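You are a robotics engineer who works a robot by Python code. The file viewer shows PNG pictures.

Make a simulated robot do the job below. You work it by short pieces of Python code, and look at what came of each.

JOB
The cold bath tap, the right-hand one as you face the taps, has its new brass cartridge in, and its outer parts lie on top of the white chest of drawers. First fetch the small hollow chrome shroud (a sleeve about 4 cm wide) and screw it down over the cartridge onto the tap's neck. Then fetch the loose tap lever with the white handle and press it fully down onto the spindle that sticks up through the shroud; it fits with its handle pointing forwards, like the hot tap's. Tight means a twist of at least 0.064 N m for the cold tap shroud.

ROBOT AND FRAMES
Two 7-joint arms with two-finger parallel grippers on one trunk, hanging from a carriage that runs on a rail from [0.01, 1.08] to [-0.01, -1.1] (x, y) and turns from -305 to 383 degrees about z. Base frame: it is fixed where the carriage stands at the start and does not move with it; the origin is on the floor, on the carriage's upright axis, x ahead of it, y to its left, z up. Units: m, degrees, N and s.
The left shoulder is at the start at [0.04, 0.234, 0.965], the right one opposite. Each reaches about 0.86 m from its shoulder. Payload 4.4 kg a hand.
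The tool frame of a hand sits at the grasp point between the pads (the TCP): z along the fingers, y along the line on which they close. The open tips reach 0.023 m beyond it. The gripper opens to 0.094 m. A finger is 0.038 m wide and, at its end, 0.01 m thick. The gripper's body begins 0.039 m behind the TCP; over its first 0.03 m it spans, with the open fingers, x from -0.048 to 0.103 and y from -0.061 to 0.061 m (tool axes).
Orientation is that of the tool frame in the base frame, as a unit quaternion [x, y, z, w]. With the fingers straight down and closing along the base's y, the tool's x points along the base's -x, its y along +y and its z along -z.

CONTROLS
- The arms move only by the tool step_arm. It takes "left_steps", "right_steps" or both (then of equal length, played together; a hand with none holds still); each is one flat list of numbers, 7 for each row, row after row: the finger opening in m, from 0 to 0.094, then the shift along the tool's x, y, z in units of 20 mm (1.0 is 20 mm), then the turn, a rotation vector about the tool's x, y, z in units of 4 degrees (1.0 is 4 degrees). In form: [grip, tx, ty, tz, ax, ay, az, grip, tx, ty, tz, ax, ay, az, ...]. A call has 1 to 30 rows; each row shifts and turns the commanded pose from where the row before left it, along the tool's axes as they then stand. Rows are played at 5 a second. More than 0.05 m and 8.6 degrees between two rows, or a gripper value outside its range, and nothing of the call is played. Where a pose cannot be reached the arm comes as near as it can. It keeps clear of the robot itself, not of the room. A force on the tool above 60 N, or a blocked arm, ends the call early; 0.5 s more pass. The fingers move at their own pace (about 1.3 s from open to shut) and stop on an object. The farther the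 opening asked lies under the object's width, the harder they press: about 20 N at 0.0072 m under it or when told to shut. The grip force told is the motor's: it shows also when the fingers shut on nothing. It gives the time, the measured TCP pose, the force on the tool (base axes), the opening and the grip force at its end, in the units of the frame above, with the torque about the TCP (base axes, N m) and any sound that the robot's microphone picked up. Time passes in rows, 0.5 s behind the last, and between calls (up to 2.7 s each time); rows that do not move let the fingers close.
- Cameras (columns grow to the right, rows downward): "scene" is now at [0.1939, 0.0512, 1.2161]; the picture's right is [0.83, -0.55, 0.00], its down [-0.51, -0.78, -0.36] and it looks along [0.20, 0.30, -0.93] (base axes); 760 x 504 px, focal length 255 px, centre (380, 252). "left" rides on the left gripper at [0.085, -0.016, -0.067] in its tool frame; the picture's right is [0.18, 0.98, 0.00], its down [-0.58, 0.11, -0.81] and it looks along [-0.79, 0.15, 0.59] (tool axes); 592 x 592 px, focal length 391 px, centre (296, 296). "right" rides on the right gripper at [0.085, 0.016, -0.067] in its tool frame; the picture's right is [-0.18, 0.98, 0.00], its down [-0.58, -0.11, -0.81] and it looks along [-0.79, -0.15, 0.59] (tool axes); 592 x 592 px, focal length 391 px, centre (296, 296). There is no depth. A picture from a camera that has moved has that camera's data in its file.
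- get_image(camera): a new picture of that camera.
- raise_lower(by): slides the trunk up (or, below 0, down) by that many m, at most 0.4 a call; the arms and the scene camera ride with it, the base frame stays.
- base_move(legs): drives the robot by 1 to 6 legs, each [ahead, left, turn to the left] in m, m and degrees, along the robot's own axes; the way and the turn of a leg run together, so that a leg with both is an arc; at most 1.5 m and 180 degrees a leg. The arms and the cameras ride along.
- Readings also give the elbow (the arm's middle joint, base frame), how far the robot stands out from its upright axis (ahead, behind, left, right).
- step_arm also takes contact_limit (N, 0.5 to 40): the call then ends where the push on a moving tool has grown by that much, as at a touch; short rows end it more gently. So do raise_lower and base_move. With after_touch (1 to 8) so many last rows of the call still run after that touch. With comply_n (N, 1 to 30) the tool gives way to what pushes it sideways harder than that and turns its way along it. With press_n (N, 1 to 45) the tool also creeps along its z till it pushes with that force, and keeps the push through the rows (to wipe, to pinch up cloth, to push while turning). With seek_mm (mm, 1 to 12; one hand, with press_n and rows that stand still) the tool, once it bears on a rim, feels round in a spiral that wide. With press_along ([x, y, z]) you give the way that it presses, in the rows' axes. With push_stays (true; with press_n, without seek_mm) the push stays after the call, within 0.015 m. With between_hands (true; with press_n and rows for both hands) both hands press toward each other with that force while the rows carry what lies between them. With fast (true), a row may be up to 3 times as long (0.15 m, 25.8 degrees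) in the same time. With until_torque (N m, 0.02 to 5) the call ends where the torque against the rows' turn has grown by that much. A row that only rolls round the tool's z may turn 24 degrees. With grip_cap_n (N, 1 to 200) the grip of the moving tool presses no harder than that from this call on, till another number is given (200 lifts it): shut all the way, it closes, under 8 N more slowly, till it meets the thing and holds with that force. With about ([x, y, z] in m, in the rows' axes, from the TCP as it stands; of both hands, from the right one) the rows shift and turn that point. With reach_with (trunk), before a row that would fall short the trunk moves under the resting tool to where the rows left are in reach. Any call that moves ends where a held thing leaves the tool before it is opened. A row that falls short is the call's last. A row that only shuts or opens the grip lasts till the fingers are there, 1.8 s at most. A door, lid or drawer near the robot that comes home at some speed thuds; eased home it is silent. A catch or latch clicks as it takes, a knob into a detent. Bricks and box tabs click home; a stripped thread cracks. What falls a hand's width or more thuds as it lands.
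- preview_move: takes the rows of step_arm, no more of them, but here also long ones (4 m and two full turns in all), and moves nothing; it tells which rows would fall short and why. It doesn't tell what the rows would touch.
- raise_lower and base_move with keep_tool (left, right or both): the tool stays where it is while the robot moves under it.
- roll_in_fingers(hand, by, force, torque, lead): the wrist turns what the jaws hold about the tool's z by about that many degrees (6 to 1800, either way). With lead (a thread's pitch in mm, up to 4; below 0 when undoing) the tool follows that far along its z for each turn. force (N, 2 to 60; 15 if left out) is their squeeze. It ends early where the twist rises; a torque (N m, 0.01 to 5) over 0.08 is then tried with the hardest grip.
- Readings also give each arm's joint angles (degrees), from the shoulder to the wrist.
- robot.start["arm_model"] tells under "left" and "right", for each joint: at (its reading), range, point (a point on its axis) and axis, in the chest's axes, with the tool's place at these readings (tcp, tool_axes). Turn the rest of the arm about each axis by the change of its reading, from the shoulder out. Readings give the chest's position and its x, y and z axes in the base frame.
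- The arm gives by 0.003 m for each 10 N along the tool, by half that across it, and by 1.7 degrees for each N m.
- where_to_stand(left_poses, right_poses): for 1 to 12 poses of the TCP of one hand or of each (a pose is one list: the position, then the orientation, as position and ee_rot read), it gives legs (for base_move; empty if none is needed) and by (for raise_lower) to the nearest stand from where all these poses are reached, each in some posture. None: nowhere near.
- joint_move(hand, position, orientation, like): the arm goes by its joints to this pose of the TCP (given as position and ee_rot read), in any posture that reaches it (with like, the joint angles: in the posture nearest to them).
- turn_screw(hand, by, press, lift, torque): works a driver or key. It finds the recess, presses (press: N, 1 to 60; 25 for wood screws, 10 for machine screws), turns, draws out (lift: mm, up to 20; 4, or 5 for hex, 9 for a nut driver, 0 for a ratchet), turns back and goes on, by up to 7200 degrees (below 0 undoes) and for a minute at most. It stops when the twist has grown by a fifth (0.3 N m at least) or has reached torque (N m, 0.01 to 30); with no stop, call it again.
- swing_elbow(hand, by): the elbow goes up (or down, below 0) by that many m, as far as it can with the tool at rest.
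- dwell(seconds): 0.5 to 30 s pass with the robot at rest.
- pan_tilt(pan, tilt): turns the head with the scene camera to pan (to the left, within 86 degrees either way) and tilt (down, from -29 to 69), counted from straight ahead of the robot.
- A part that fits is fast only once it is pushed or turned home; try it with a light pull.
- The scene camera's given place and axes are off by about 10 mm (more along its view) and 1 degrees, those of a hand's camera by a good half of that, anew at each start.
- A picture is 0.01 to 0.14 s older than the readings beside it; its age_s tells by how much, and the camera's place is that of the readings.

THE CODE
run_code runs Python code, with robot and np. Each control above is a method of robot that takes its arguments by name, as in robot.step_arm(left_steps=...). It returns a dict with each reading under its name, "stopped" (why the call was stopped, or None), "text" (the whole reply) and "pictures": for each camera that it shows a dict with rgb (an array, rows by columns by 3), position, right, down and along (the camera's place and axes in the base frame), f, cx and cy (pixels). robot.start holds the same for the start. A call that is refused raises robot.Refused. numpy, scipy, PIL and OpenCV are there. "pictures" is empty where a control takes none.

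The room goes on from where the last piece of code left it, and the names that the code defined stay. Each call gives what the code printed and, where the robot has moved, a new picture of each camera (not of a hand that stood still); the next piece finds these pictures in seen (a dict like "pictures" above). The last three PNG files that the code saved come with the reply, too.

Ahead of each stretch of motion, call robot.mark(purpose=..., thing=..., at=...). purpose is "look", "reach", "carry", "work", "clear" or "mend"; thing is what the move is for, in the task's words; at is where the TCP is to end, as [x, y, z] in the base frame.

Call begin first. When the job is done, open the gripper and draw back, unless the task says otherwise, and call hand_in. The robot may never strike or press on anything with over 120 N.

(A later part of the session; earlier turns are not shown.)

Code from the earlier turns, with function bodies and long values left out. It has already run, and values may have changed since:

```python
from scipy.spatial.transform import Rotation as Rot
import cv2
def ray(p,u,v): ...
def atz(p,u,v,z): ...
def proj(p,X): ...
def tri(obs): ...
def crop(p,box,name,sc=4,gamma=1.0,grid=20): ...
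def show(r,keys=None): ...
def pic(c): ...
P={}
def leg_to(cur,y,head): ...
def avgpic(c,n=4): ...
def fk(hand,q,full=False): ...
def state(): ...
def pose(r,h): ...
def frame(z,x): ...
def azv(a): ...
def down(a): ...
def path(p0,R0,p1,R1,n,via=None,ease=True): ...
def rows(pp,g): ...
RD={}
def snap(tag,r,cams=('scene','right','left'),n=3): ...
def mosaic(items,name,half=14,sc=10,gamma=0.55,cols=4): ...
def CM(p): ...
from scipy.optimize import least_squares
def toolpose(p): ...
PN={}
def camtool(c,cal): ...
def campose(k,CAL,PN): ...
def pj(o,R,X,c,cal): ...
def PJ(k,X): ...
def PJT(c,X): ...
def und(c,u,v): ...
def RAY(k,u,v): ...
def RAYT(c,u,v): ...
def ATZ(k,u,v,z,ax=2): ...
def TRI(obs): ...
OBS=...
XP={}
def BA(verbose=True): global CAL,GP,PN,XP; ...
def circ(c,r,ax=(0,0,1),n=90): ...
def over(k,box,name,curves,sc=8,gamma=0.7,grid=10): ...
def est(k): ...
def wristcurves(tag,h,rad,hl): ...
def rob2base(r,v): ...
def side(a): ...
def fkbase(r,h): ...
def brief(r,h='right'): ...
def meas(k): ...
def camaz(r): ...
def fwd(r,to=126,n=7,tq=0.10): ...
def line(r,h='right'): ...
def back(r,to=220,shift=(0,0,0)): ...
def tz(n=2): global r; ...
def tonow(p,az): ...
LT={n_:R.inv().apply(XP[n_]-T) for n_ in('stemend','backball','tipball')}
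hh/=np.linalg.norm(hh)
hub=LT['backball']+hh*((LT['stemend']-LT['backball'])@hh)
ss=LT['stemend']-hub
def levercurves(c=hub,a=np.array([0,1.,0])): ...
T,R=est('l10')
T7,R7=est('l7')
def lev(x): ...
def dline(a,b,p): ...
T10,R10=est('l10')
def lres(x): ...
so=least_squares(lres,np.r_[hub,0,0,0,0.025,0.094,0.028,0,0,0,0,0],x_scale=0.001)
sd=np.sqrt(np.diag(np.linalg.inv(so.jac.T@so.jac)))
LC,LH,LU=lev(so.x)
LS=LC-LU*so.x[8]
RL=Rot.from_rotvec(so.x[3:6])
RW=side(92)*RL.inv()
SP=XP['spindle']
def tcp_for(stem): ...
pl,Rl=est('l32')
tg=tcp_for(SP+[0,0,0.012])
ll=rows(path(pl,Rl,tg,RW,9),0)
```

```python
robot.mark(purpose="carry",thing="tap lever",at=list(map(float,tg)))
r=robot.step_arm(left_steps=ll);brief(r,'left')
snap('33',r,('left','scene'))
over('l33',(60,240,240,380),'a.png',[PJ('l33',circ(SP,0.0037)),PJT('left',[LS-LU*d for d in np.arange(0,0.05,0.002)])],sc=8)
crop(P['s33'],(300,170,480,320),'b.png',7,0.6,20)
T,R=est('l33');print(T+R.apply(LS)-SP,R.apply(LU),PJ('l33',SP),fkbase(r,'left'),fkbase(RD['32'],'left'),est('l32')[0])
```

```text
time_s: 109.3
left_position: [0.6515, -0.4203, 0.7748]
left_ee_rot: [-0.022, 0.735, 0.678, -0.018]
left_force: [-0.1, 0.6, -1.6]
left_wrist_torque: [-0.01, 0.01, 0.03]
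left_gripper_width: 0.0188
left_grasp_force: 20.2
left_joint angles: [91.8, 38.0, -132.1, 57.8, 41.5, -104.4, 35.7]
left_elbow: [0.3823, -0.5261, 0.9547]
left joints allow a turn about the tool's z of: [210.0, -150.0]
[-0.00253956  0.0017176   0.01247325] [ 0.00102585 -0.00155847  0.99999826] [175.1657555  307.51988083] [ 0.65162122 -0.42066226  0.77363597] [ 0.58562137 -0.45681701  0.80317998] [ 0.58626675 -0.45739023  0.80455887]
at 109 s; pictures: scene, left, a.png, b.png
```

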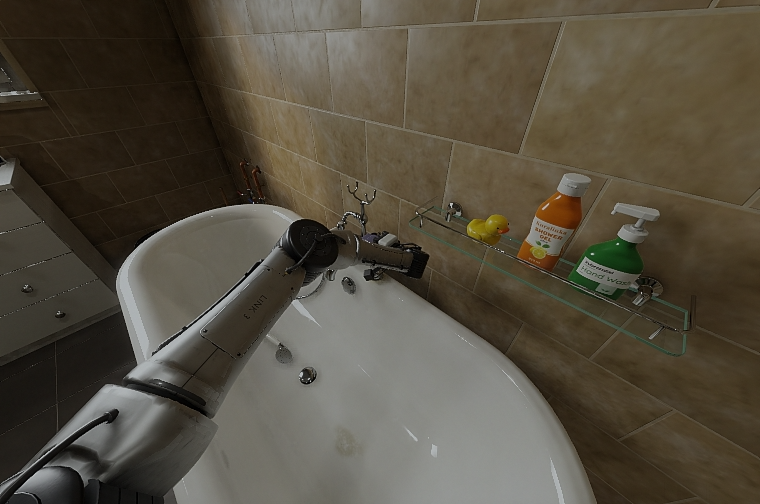

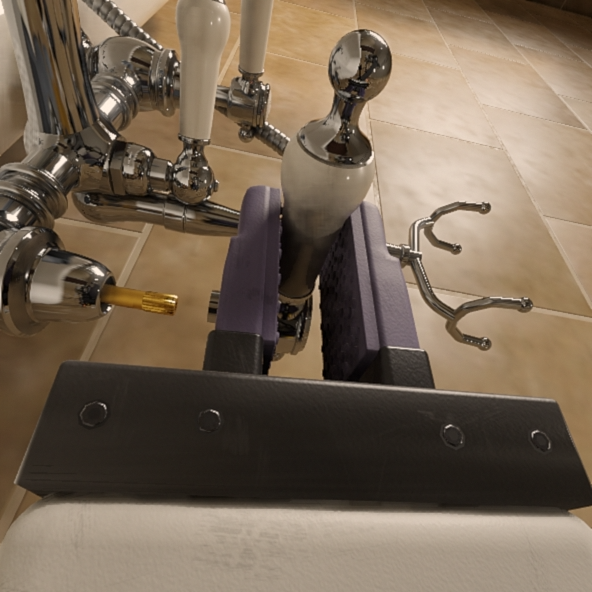

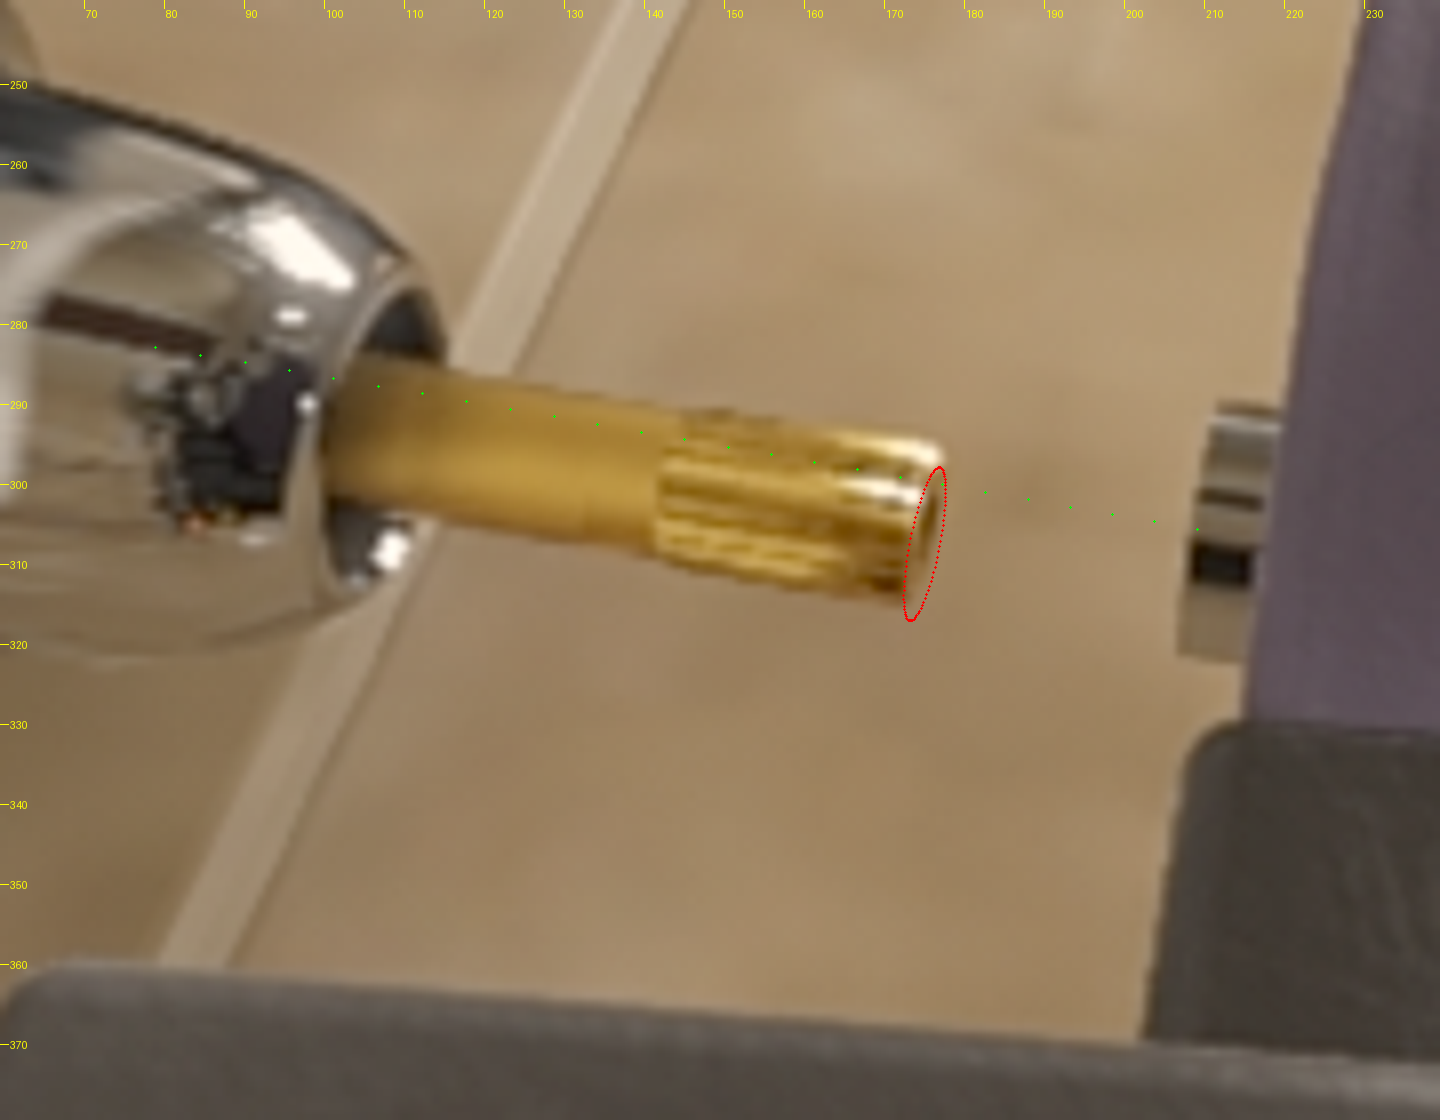

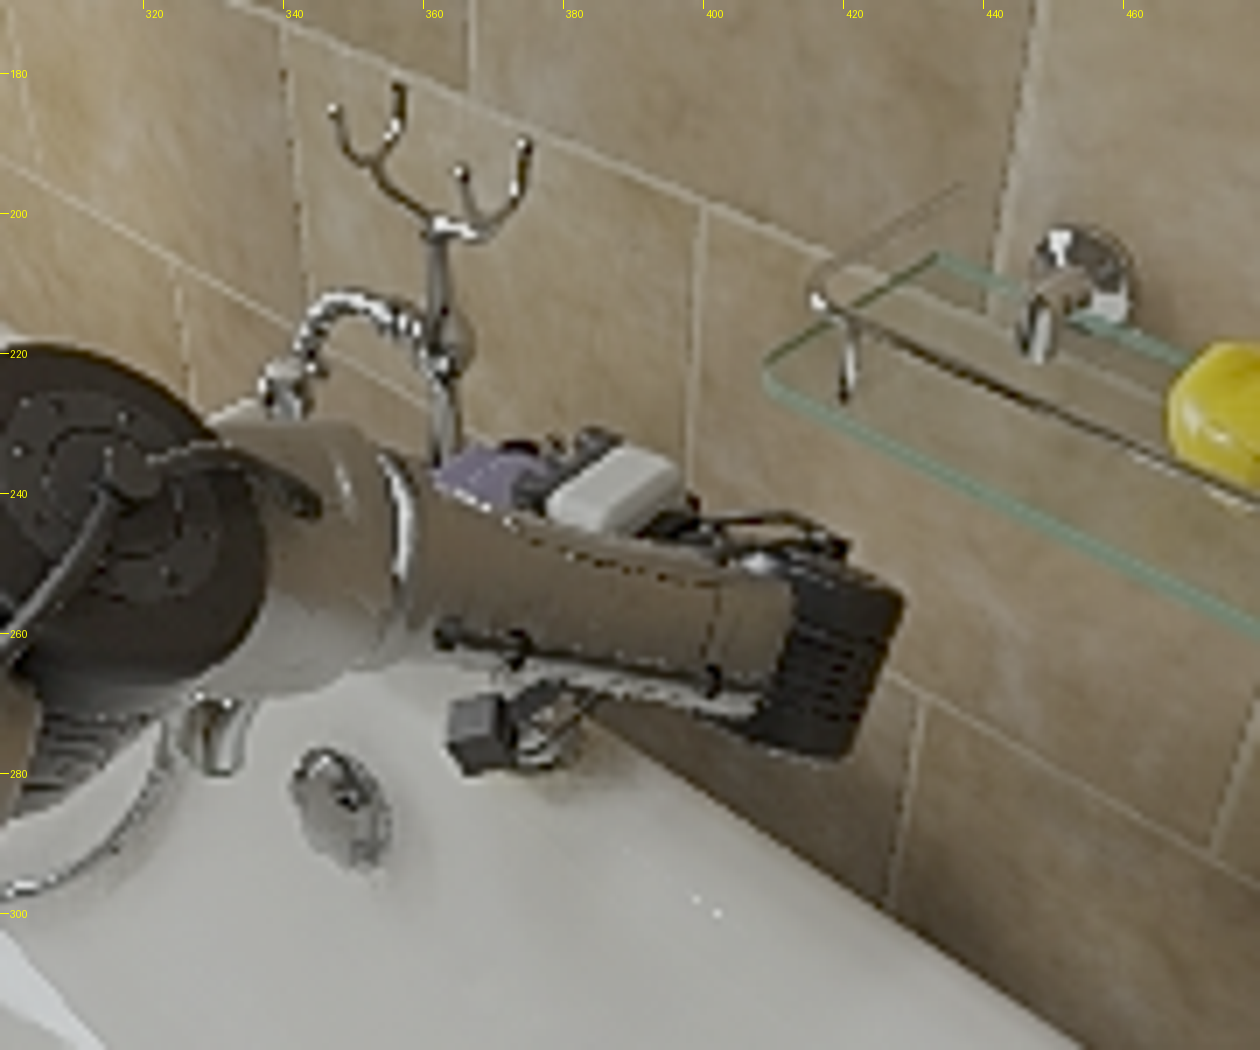

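```python
OBS['spindle'].append(('l33',175.2,304.5,.4))
for n_,uv in dict(prongRf=(526,304),prongRb=(484.5,343.5),prongLf=(485,208),prongLb=(456.5,248.7),hotback=(245.8,133.8)).items():OBS[n_].append(('l33',*uv,1))
OBS['shtop']=[('l33',107,294,.7),('l32',87.3,315.3,.7)]
mosaic([('l33',526,304),('l33',484.5,343.5),('l33',485,208),('l33',456.5,248.7),('l33',245.8,133.8),('l33',107,294),('l32',87.3,315.3),('l33',175.2,304.5)],'c.png',half=22,sc=7,gamma=0.8)
BA(False);SP=XP['spindle'];print(SP,XP['shtop'],PN['l33'])
T,R=est('l33');e=T+R.apply(LS)-SP;print(e)
d=np.array([-e[0],-e[1],0.003-e[2]])
pp=[(T,R),(T+d*[0.6,0.6,0.3],R),(T+d*[1,1,0.65],R),(T+d,R)]
r=robot.step_arm(left_steps=rows(pp,0),contact_limit=3.5);brief(r,'left')
snap('34',r,('left',))
over('l34',(100,250,240,350),'a.png',[PJ('l34',circ(SP,0.0037)),PJT('left',[LS-LU*d for d in np.arange(0,0.05,0.002)])],sc=10)
T,R=est('l34');print(T+R.apply(LS)-SP,R.apply(LU),PJ('l34',SP),fkbase(r,'left'))
```

```text
[ 0.68800624 -0.40698447  0.7323412 ] [ 0.69373025 -0.40333435  0.70468155] [ 0.00042581 -0.00058508  0.00014821  0.00077871  0.00010171 -0.00037862]
[-0.00187644  0.00100267  0.01257458]
time_s: 110.4
left_position: [0.6558, -0.4209, 0.7652]
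left_ee_rot: [-0.022, 0.735, 0.677, -0.017]
left_force: [0.3, 1.2, -0.9]
left_wrist_torque: [-0.01, 0.01, -0.01]
left_gripper_width: 0.0188
left_grasp_force: 19.5
left_joint angles: [89.1, 37.6, -128.8, 55.3, 39.3, -104.2, 34.8]
left_elbow: [0.3866, -0.5273, 0.9364]
left joints allow a turn about the tool's z of: [210.0, -150.0]
[0.00195456 0.00083713 0.00286136] [0.0001351  0.00004389 0.99999999] [201.12628819 302.68423278] [ 0.65510735 -0.42141737  0.76402756]
at 110 s; pictures: scene, left, c.png, a.png
```

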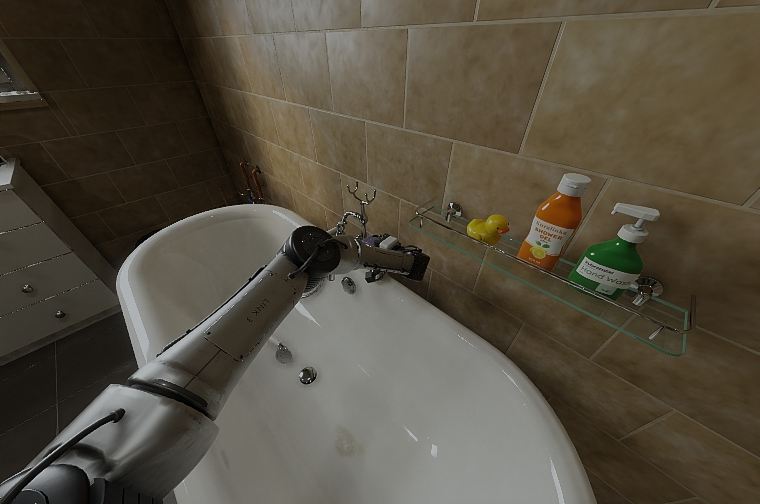

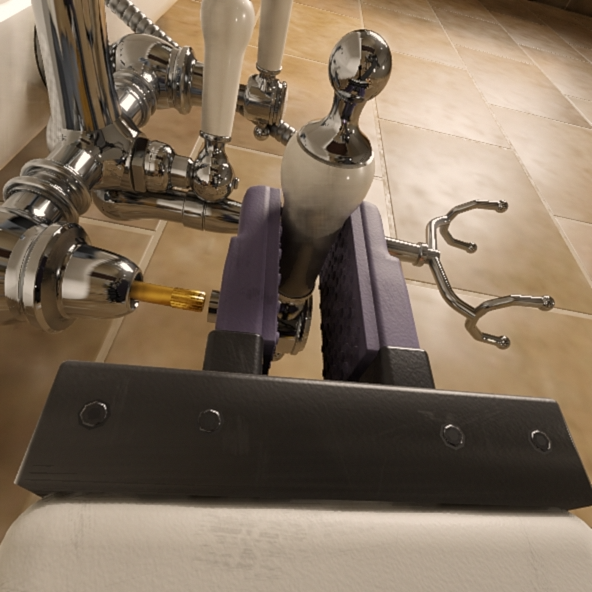

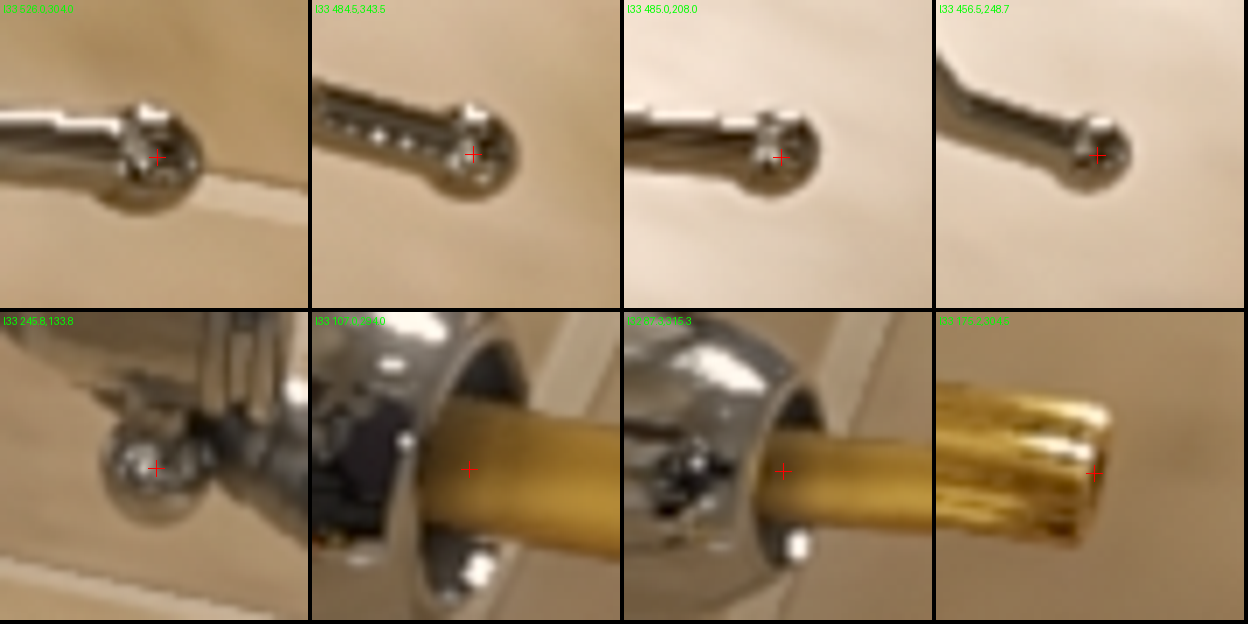

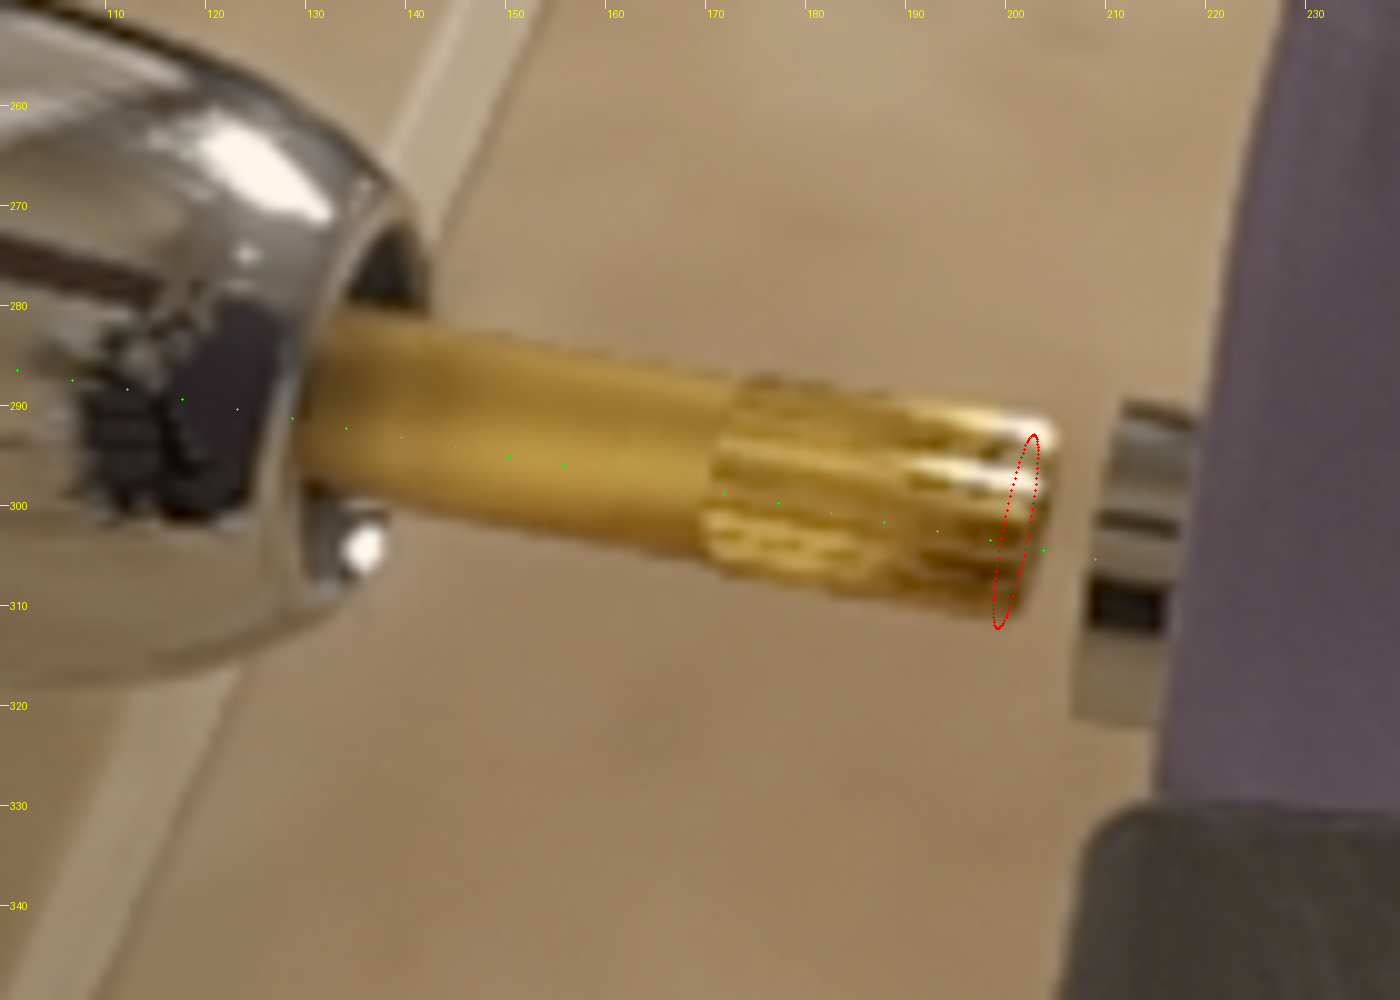

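```python
def track(k0,k1,names,half=10):
    g0=cv2.cvtColor(P[k0]['rgb'],cv2.COLOR_RGB2GRAY);g1=cv2.cvtColor(P[k1]['rgb'],cv2.COLOR_RGB2GRAY)
    for n_ in names:
        o=[q for q in OBS[n_] if q[0]==k0][0];p0=np.float32([[o[1:3]]]);p1=np.float32([[PJ(k1,XP[n_])-PJ(k0,XP[n_])+o[1:3]]])
        q,st_,er=cv2.calcOpticalFlowPyrLK(g0,g1,p0,p1.copy(),winSize=(2*half+1,)*2,maxLevel=1,flags=cv2.OPTFLOW_USE_INITIAL_FLOW)
        if st_[0,0]:OBS[n_]=[z for z in OBS[n_] if z[0]!=k1]+[(k1,float(q[0,0,0]),float(q[0,0,1]),o[3])]
        print(n_,np.round(q[0,0],1),np.round(q[0,0]-p1[0,0],1),round(float(er[0,0]),1))
for n_,uv in dict(prongRf=(524.7,304.2),prongRb=(484,343.5),prongLf=(484,207.7),prongLb=(455.4,248.6),hotback=(246,133.9)).items():OBS[n_]=[o for o in OBS[n_] if o[0]!='l33']+[('l33',*uv,.4)]
del OBS['shtop']
track('l33','l34',['prongRf','prongRb','prongLf','prongLb','hotback'],7)
OBS['spindle'].append(('l34',203.2,301,.4))
BA(False);SP=XP['spindle'];print(SP,XP['flange'],PN['l33'],PN['l34'])
for k_ in('l33','l34'):
    T,R=est(k_);e=T+R.apply(LS)-SP;print(k_,e,PJ(k_,SP))
```

```text
prongRf [546.3 302.5] [-0.  -0.6] 10.8
prongRb [503.  342.3] [ 0.3 -0.5] 10.1
prongLf [501.2 206.2] [0.3 0.1] 13.2
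prongLb [471.  247.5] [0.6 0. ] 9.5
hotback [261.2 132.1] [1.2 0.3] 7.3
[ 0.68777572 -0.40699864  0.73260892] [ 0.6881182  -0.40694456  0.67775153] [ 0.0005824  -0.00025412  0.00035493  0.00024268 -0.00022397 -0.00023363] [-0.0000462  -0.00060704 -0.00032248  0.0008793   0.00069993 -0.0001811 ]
l33 [-0.0014889   0.00135239  0.01251628] [175.26798205 304.60335172]
l34 [0.00213375 0.00024205 0.00226429] [203.16629277 301.19729388]
at 110 s; pictures: none, as the robot has not moved
```

```python
def nudge(d,n=1,g=0,**kw):
    T,R=pose(r,'left');d=np.array(d);return robot.step_arm(left_steps=rows([(T+d*i/n,R) for i in range(n+1)],g),**kw)
r=nudge([-0.0019,-0.0002,-0.0008],1,contact_limit=3.5);brief(r,'left')
snap('35',r,('left',))
track('l34','l35',['prongRf','prongRb','prongLf','prongLb','hotback'],7)
over('l35',(100,250,240,350),'a.png',[PJ('l35',circ(SP,0.0037)),PJT('left',[LS-LU*d for d in np.arange(0,0.05,0.002)])],sc=10)
BA(False);SP=XP['spindle'];T,R=est('l35');print(T+R.apply(LS)-SP,R.apply(LU),PJ('l35',SP),fkbase(r,'left'))
```

```text
time_s: 111.0
left_position: [0.6536, -0.4204, 0.7642]
left_ee_rot: [-0.022, 0.735, 0.677, -0.017]
left_force: [-0.3, 0.4, -1.0]
left_wrist_torque: [-0.01, -0.04, 0.01]
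left_gripper_width: 0.0188
left_grasp_force: 20.3
left_joint angles: [89.2, 37.9, -128.8, 56.1, 39.3, -104.6, 35.1]
left_elbow: [0.3832, -0.5242, 0.9386]
left joints allow a turn about the tool's z of: [210.0, -150.0]
prongRf [544.6 304.9] [-1.3 -1. ] 10.2
prongRb [501.7 344. ] [-1. -1.] 11.4
prongLf [500.1 208.8] [-1.  -0.3] 8.7
prongLb [470.2 249.5] [-0.8 -0.3] 5.2
hotback [261.5 134.8] [-0.  -0.1] 13.9
[-0.00002544  0.0005521   0.00162015] [0.00069959 0.00010703 0.99999975] [204.62112327 305.50181111] [ 0.65290225 -0.42204608  0.76323676]
at 111 s; pictures: scene, a.png
```

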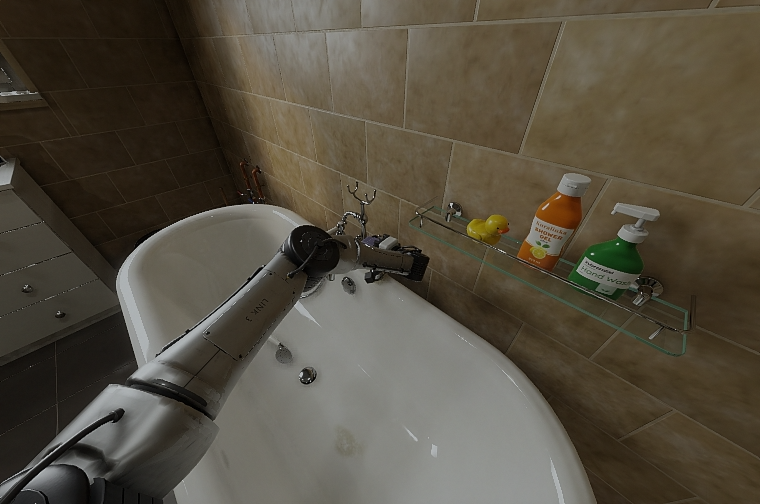

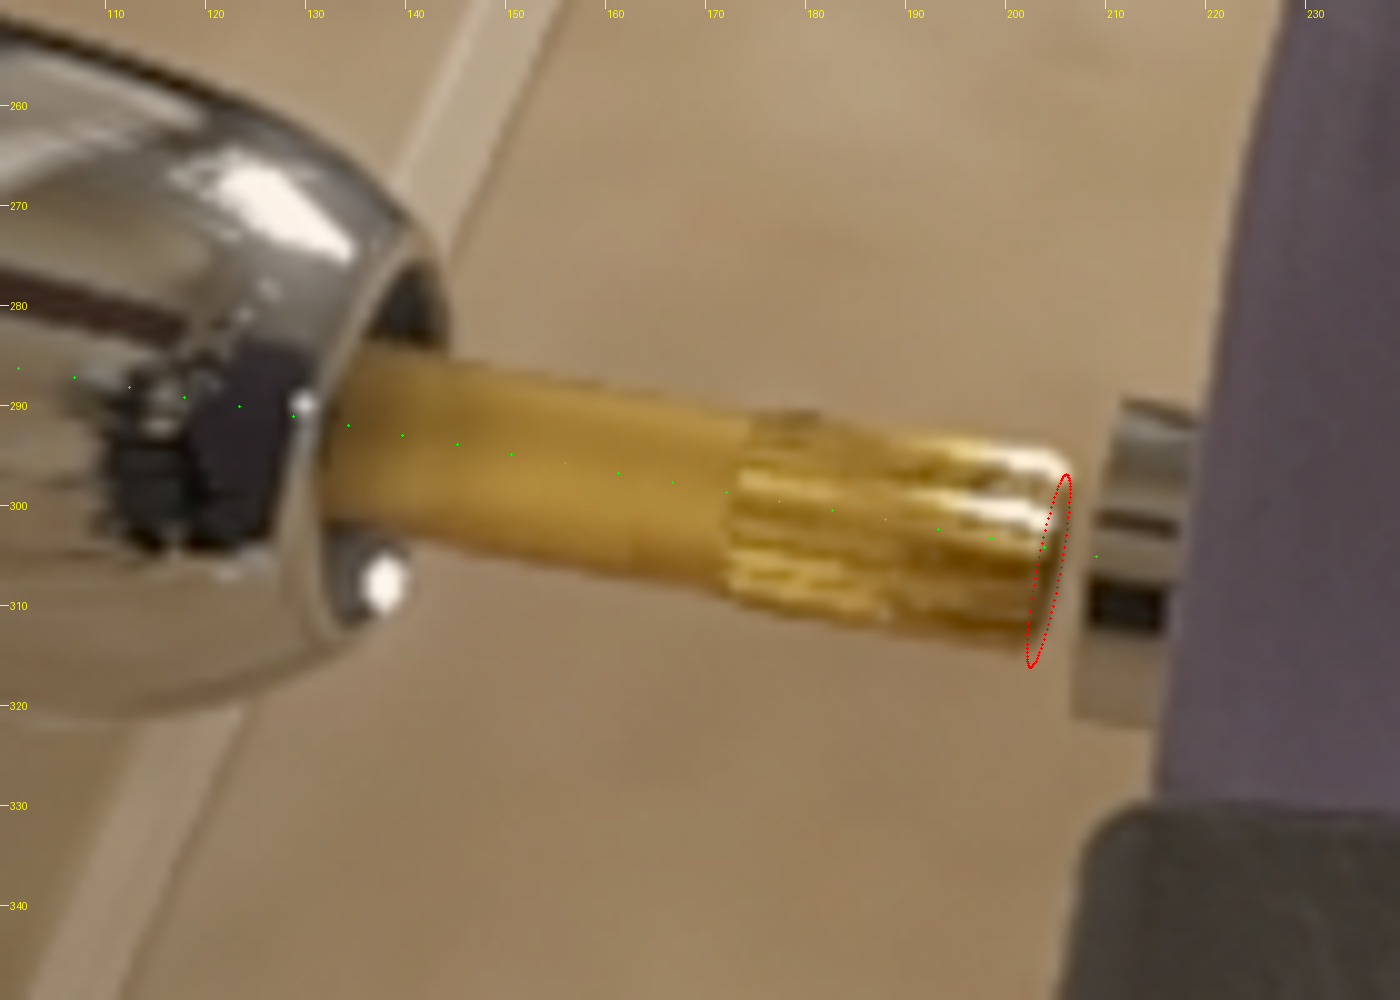

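```python
robot.mark(purpose="work",thing="tap lever",at=[0.6535,-0.4215,0.736])
r=nudge([0,0,-0.012],8,contact_limit=4);brief(r,'left')
snap('36',r,('left',))
over('l36',(100,250,340,380),'a.png',[PJ('l36',circ(SP,0.0037)),PJT('left',[LS-LU*d for d in np.arange(0,0.05,0.002)])],sc=7)
T,R=est('l36');print(T+R.apply(LS)-SP,fkbase(r,'left'))
```

```text
time_s: 112.3
left_position: [0.6533, -0.4223, 0.7626]
left_ee_rot: [-0.022, 0.736, 0.677, -0.017]
left_force: [0.4, -0.2, -1.1]
left_wrist_torque: [0.0, 0.01, -0.02]
left_gripper_width: 0.0184
left_grasp_force: 19.9
left_joint angles: [88.9, 37.8, -128.6, 55.7, 39.2, -104.4, 35.1]
left_elbow: [0.3826, -0.5273, 0.9386]
left joints allow a turn about the tool's z of: [210.0, -150.0]
stopped in row 4 (left hand): the force on the tool changed by as much as was asked; the commanded pose now lies on the row's line, as far along as the tool got
[-0.00011972 -0.00065903 -0.00032477] [ 0.65357074 -0.42183375  0.76152204]
at 112 s; pictures: scene, a.png
```

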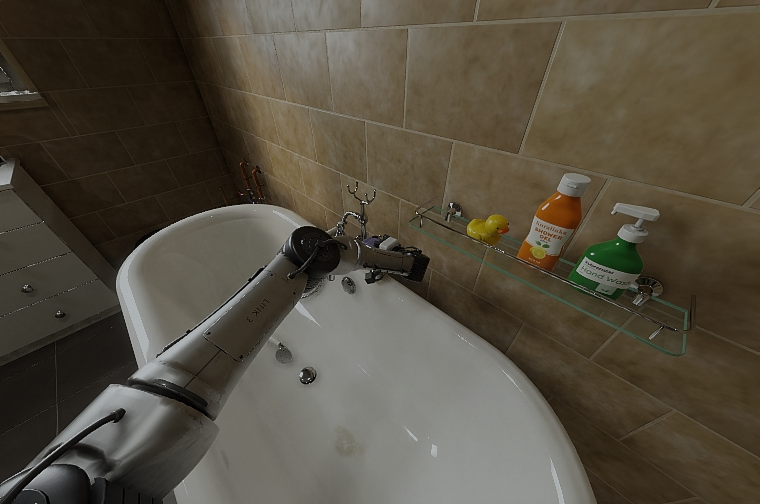

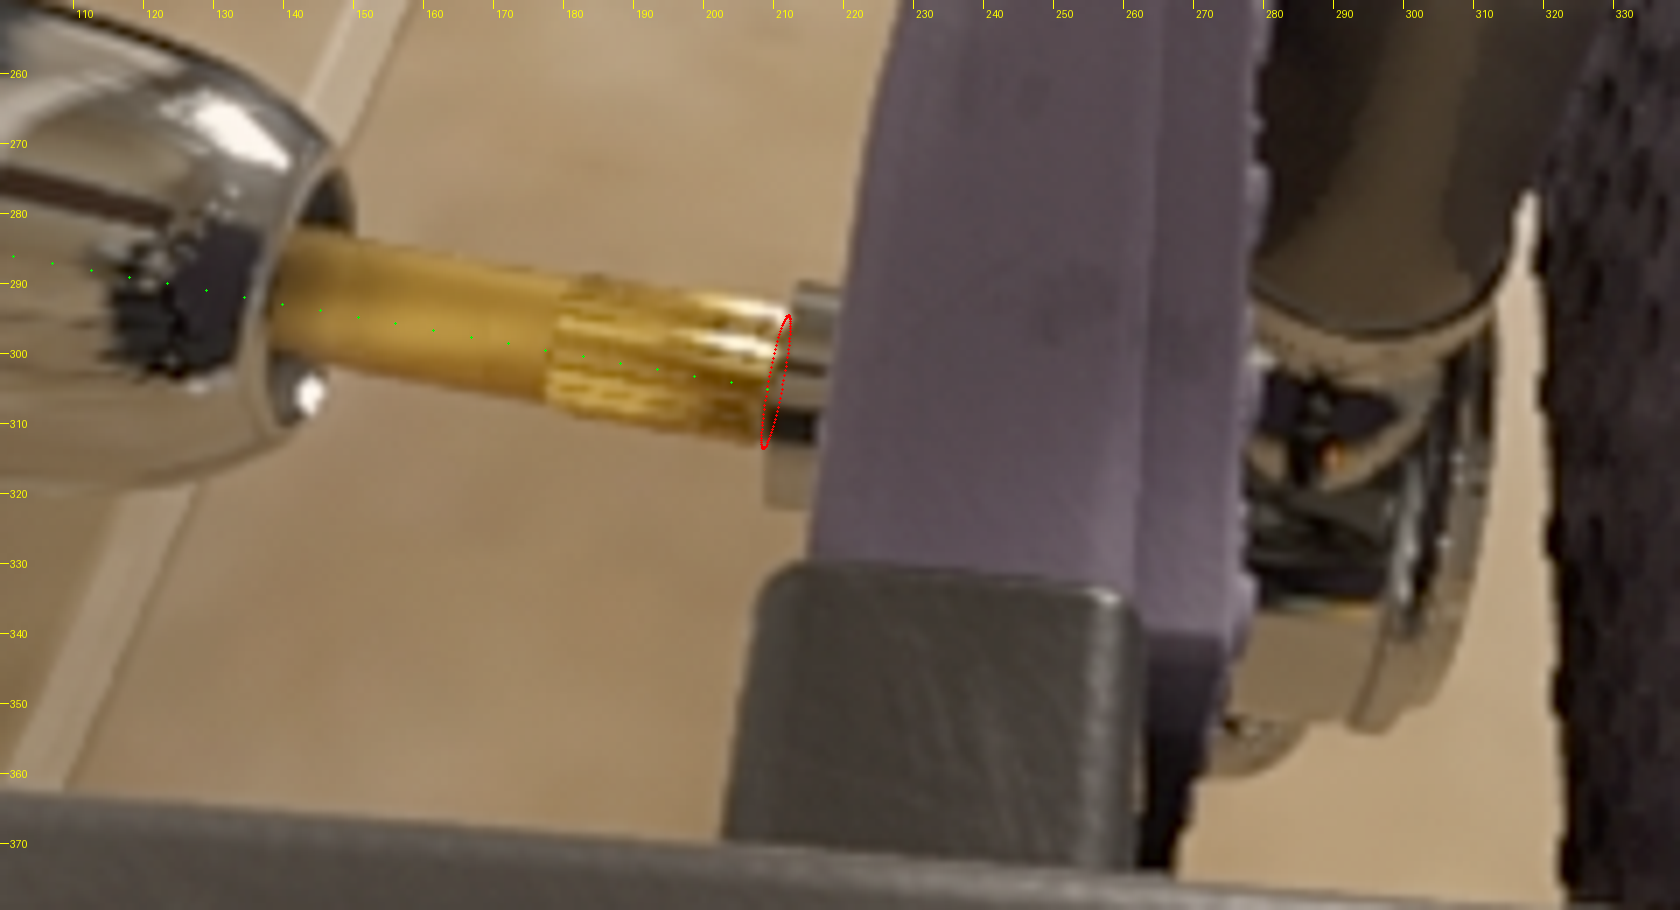

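```python
T,R=pose(r,'left');dn=list(map(float,R.inv().apply([0,0,-1])))
o,dray=RAY('l36',210,305);dray[2]=0;dray/=np.linalg.norm(dray);perp=np.array([-dray[1],dray[0],0]);print(dray,perp)
pp=[(T,R),(T+perp*0.0006,R)]+[(T+perp*0.0011,R)]*4
r=robot.step_arm(left_steps=rows(pp,0),press_n=3,press_along=dn);brief(r,'left')
def look(tag):
    snap(tag,r,('left',))
    over('l'+tag,(100,250,340,380),'a%s.png'%tag,[PJT('left',[LS-LU*d for d in np.arange(0,0.05,0.002)])],sc=7)
    T,R=est('l'+tag);e=T+R.apply(LS)-SP;print('stem-spindle',np.round(e,4),'ray/perp',round(e@dray,4),round(e@perp,4),np.round(fkbase(r,'left'),4))
look('37')
```

```text
[0.8000795  0.59989399 0.        ] [-0.59989399  0.8000795   0.        ]
time_s: 113.4
left_position: [0.654, -0.4206, 0.7605]
left_ee_rot: [-0.024, 0.735, 0.678, -0.016]
left_force: [0.3, -0.7, 2.3]
left_mean force: [0.49, -0.8, 1.82]
left_wrist_torque: [0.02, -0.1, 0.0]
left_gripper_width: 0.0184
left_grasp_force: 20.2
left_joint angles: [88.7, 37.8, -128.5, 55.5, 39.0, -104.3, 35.4]
left_elbow: [0.3861, -0.5255, 0.9381]
left joints allow a turn about the tool's z of: [210.0, -150.0]
stem-spindle [ 0.0006  0.0013 -0.0019] ray/perp 0.0013 0.0007 [ 0.6539 -0.4208  0.761 ]
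at 113 s; pictures: scene, a37.png
```

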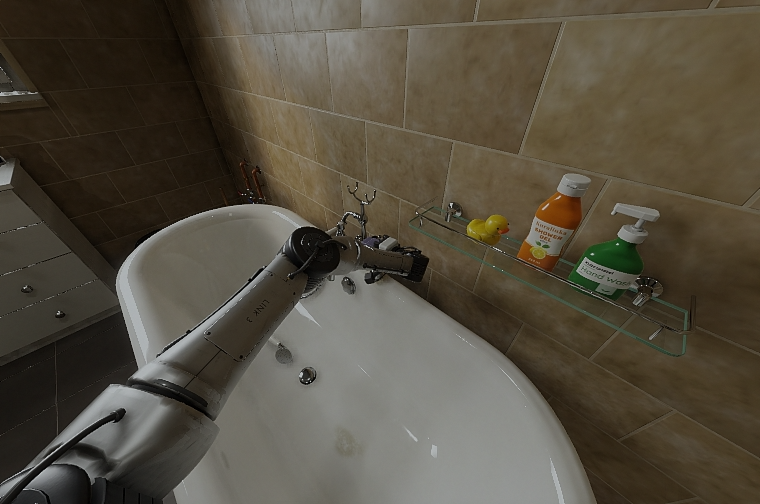

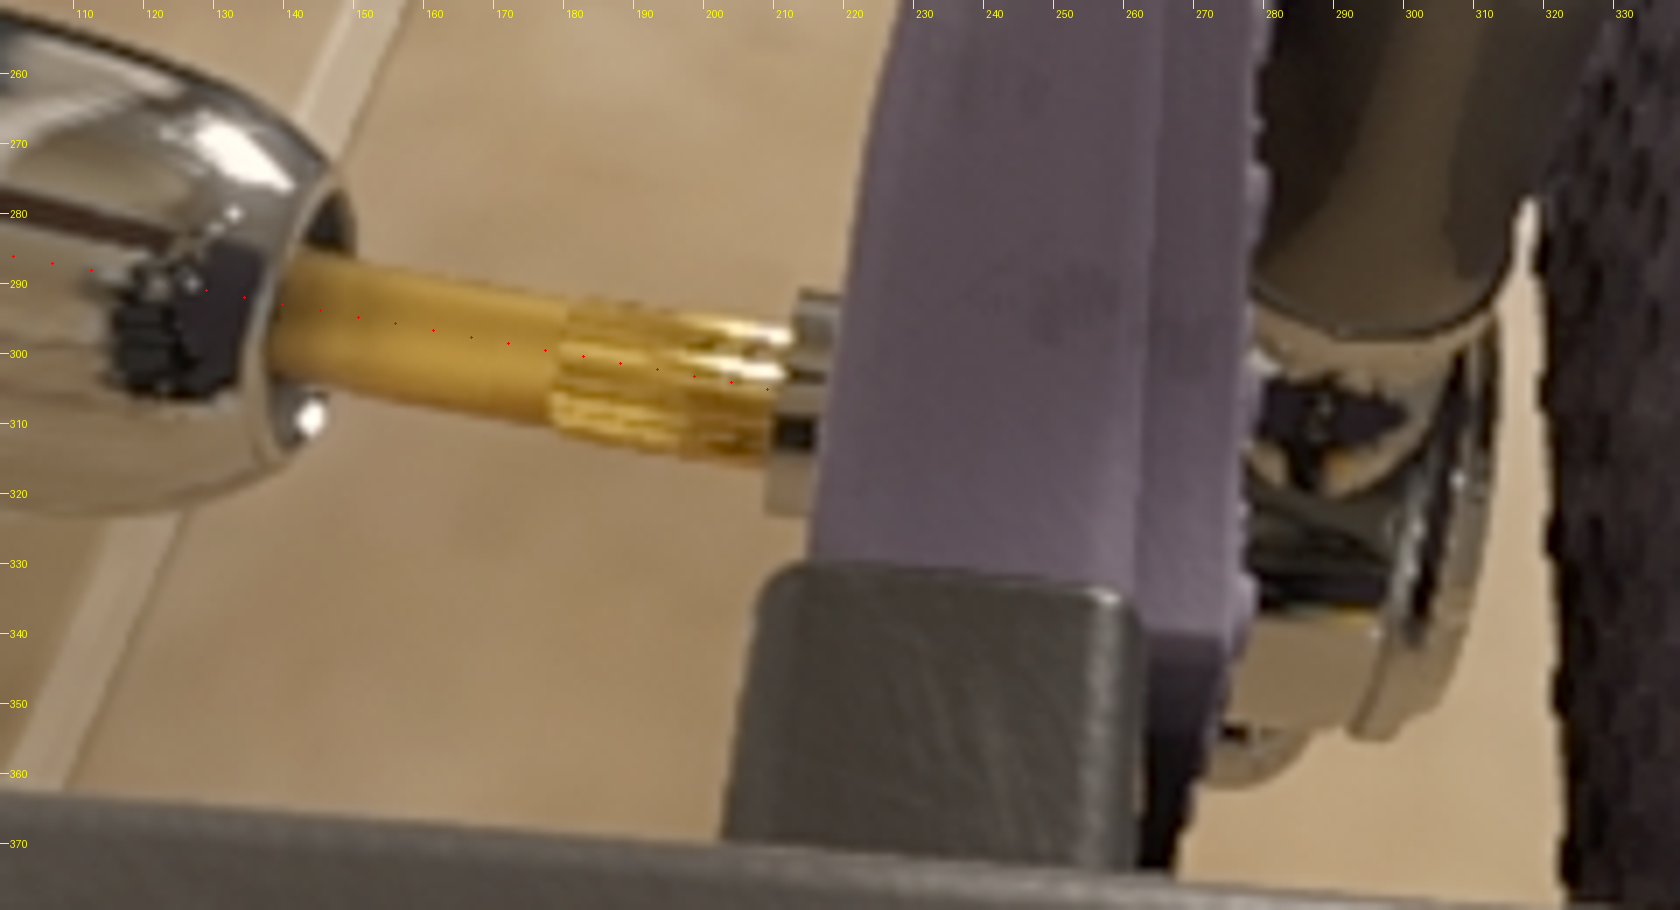

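```python
r=robot.step_arm(left_steps=[0,0,0,0,0,0,0]*3,press_n=6,press_along=dn,seek_mm=4);brief(r,'left')
look('38')
```

```text
time_s: 121.4
left_position: [0.6547, -0.4212, 0.734]
left_ee_rot: [-0.011, 0.723, 0.69, -0.041]
left_force: [2.4, 1.6, 0.6]
left_mean force: [0.16, -0.32, 2.41]
left_wrist_torque: [0.03, 0.0, 0.05]
left_gripper_width: 0.0184
left_grasp_force: 20.4
left_joint angles: [84.2, 35.2, -128.1, 50.1, 38.6, -103.7, 33.5]
left_elbow: [0.3908, -0.5423, 0.9105]
left joints allow a turn about the tool's z of: [210.0, -150.0]
the left tool went since the first touch: [-0.0005, -0.0011, -0.0278]
heard: snap
stopped in row 3 (left hand): it sank and bears again, or is held from two sides; the commanded pose is now the measured one
stem-spindle [-0.0009  0.0021 -0.0299] ray/perp 0.0005 0.0022 [ 0.6531 -0.4215  0.734 ]
at 121 s; pictures: scene, left, a38.png
```

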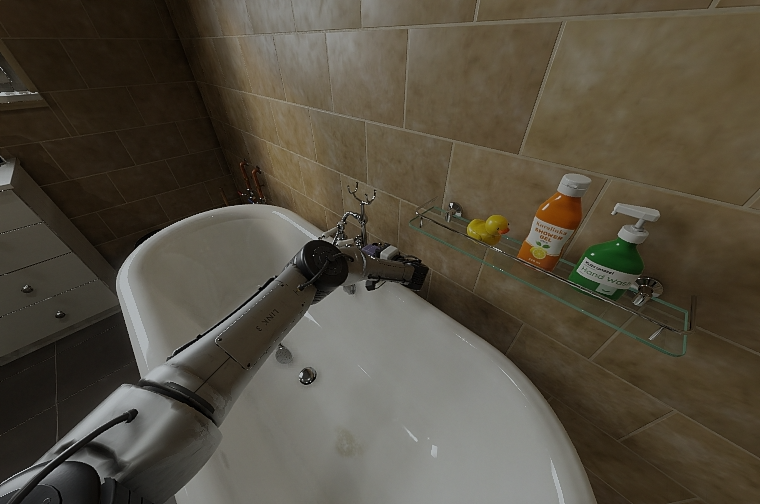

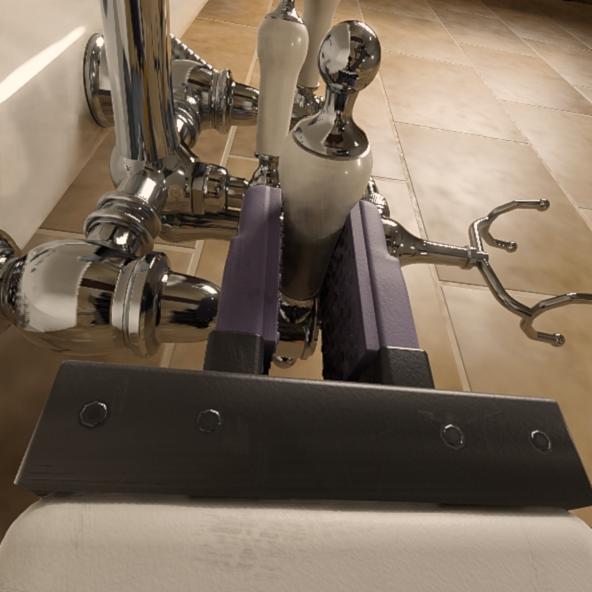

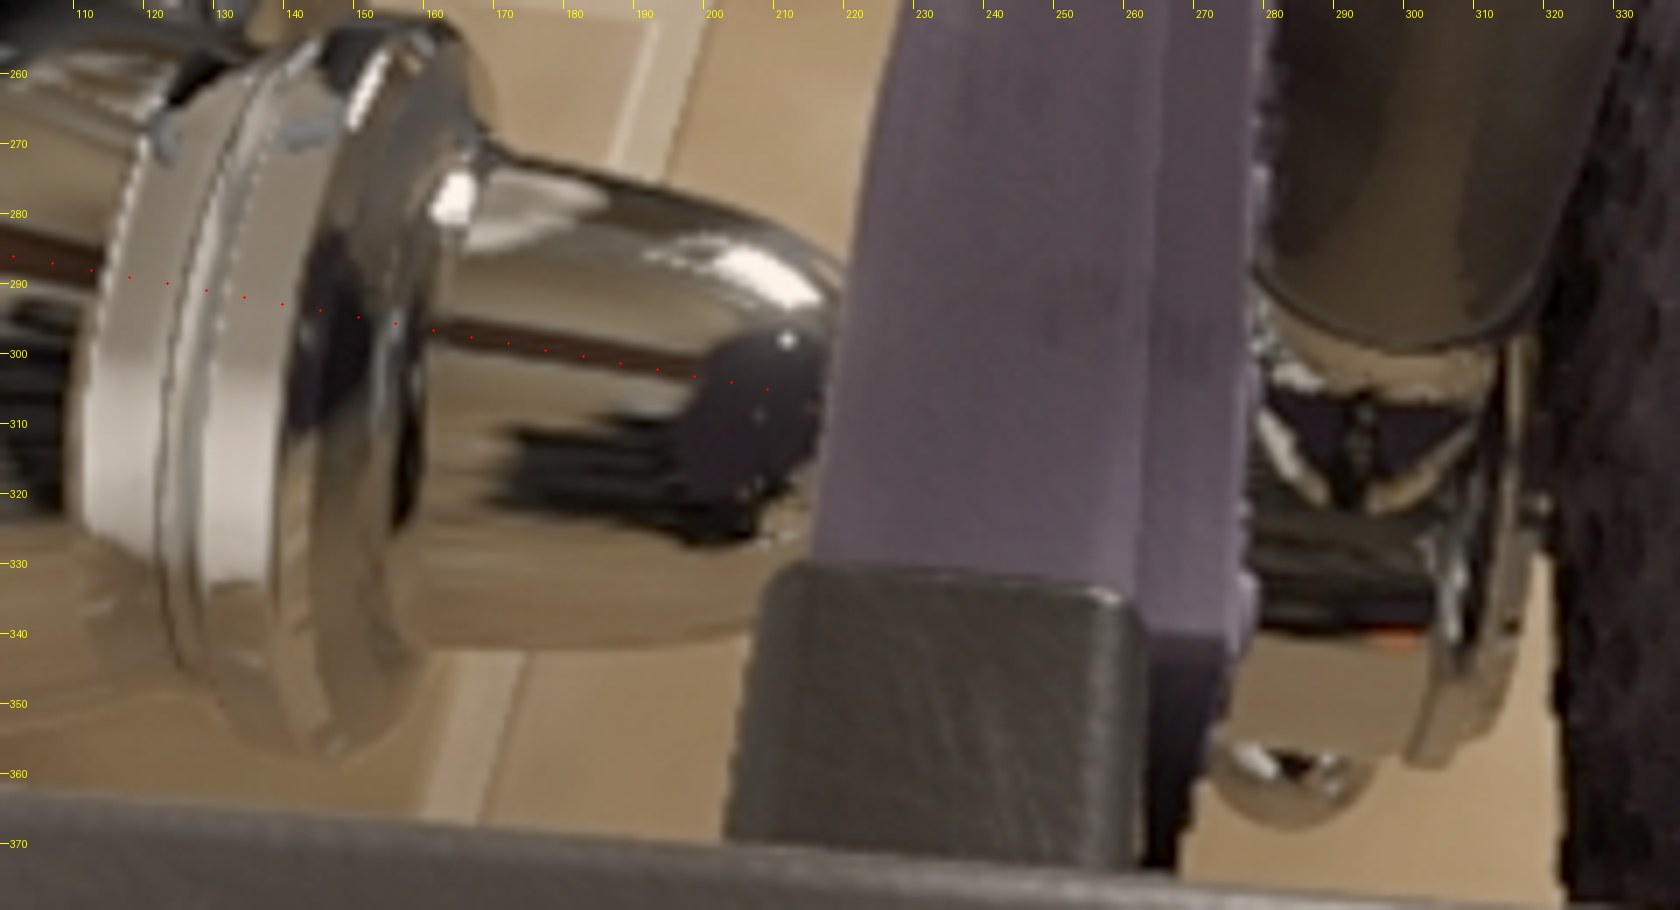

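```python
track('l35','l38',['prongRb','prongLf','prongLb'],7)
BA(False);SP=XP['spindle']
def oncyl(k,uv,rad,far):
    o,d=RAY(k,*uv);a=d[:2]@d[:2];e=o[:2]-SP[:2];b=2*e@d[:2];c=e@e-rad**2
    t=(-b+(1 if far else -1)*np.sqrt(b*b-4*a*c))/(2*a);X=o+d*t;return np.round(X,4),round(np.degrees(np.arctan2(*(X-SP)[1::-1]))%360,1)
print('back',oncyl('l38',(283.7,356.7),0.0249,True),'tip',oncyl('l38',(353,55),0.0933,False))
print('hot',XP['hotback'],XP['hottip'],SP)
T,R=est('l38');print(T,R.as_matrix(),PN['l38'])
I=crop(P['l38'],(220,0,420,380),'b38.png',4,0.7,10)
```

```text
prongRb [556.7 339.7] [-0.7  0.1] 17.2
prongLf [542.8 204.8] [0.5 0.1] 15.8
prongLb [511.2 246.7] [0.2 0.1] 14.5
back (array([ 0.7126, -0.4081,  0.7347]), 357.3) tip (array([ 0.5945, -0.4071,  0.7346]), 180.1)
hot [ 0.71461956 -0.22450393  0.73465955] [ 0.58742788 -0.23589152  0.73462192] [ 0.68777713 -0.40695794  0.73265382]
[ 0.654367   -0.42108344  0.73397816] [[-0.99654895  0.0394283  -0.07304516]
 [-0.07103755  0.05012099  0.99621361]
 [ 0.04294011  0.99796458 -0.04714713]] [-0.00011623 -0.00010611 -0.00005838  0.00063896 -0.00044574 -0.00021809]
at 121 s; pictures: b38.png
```

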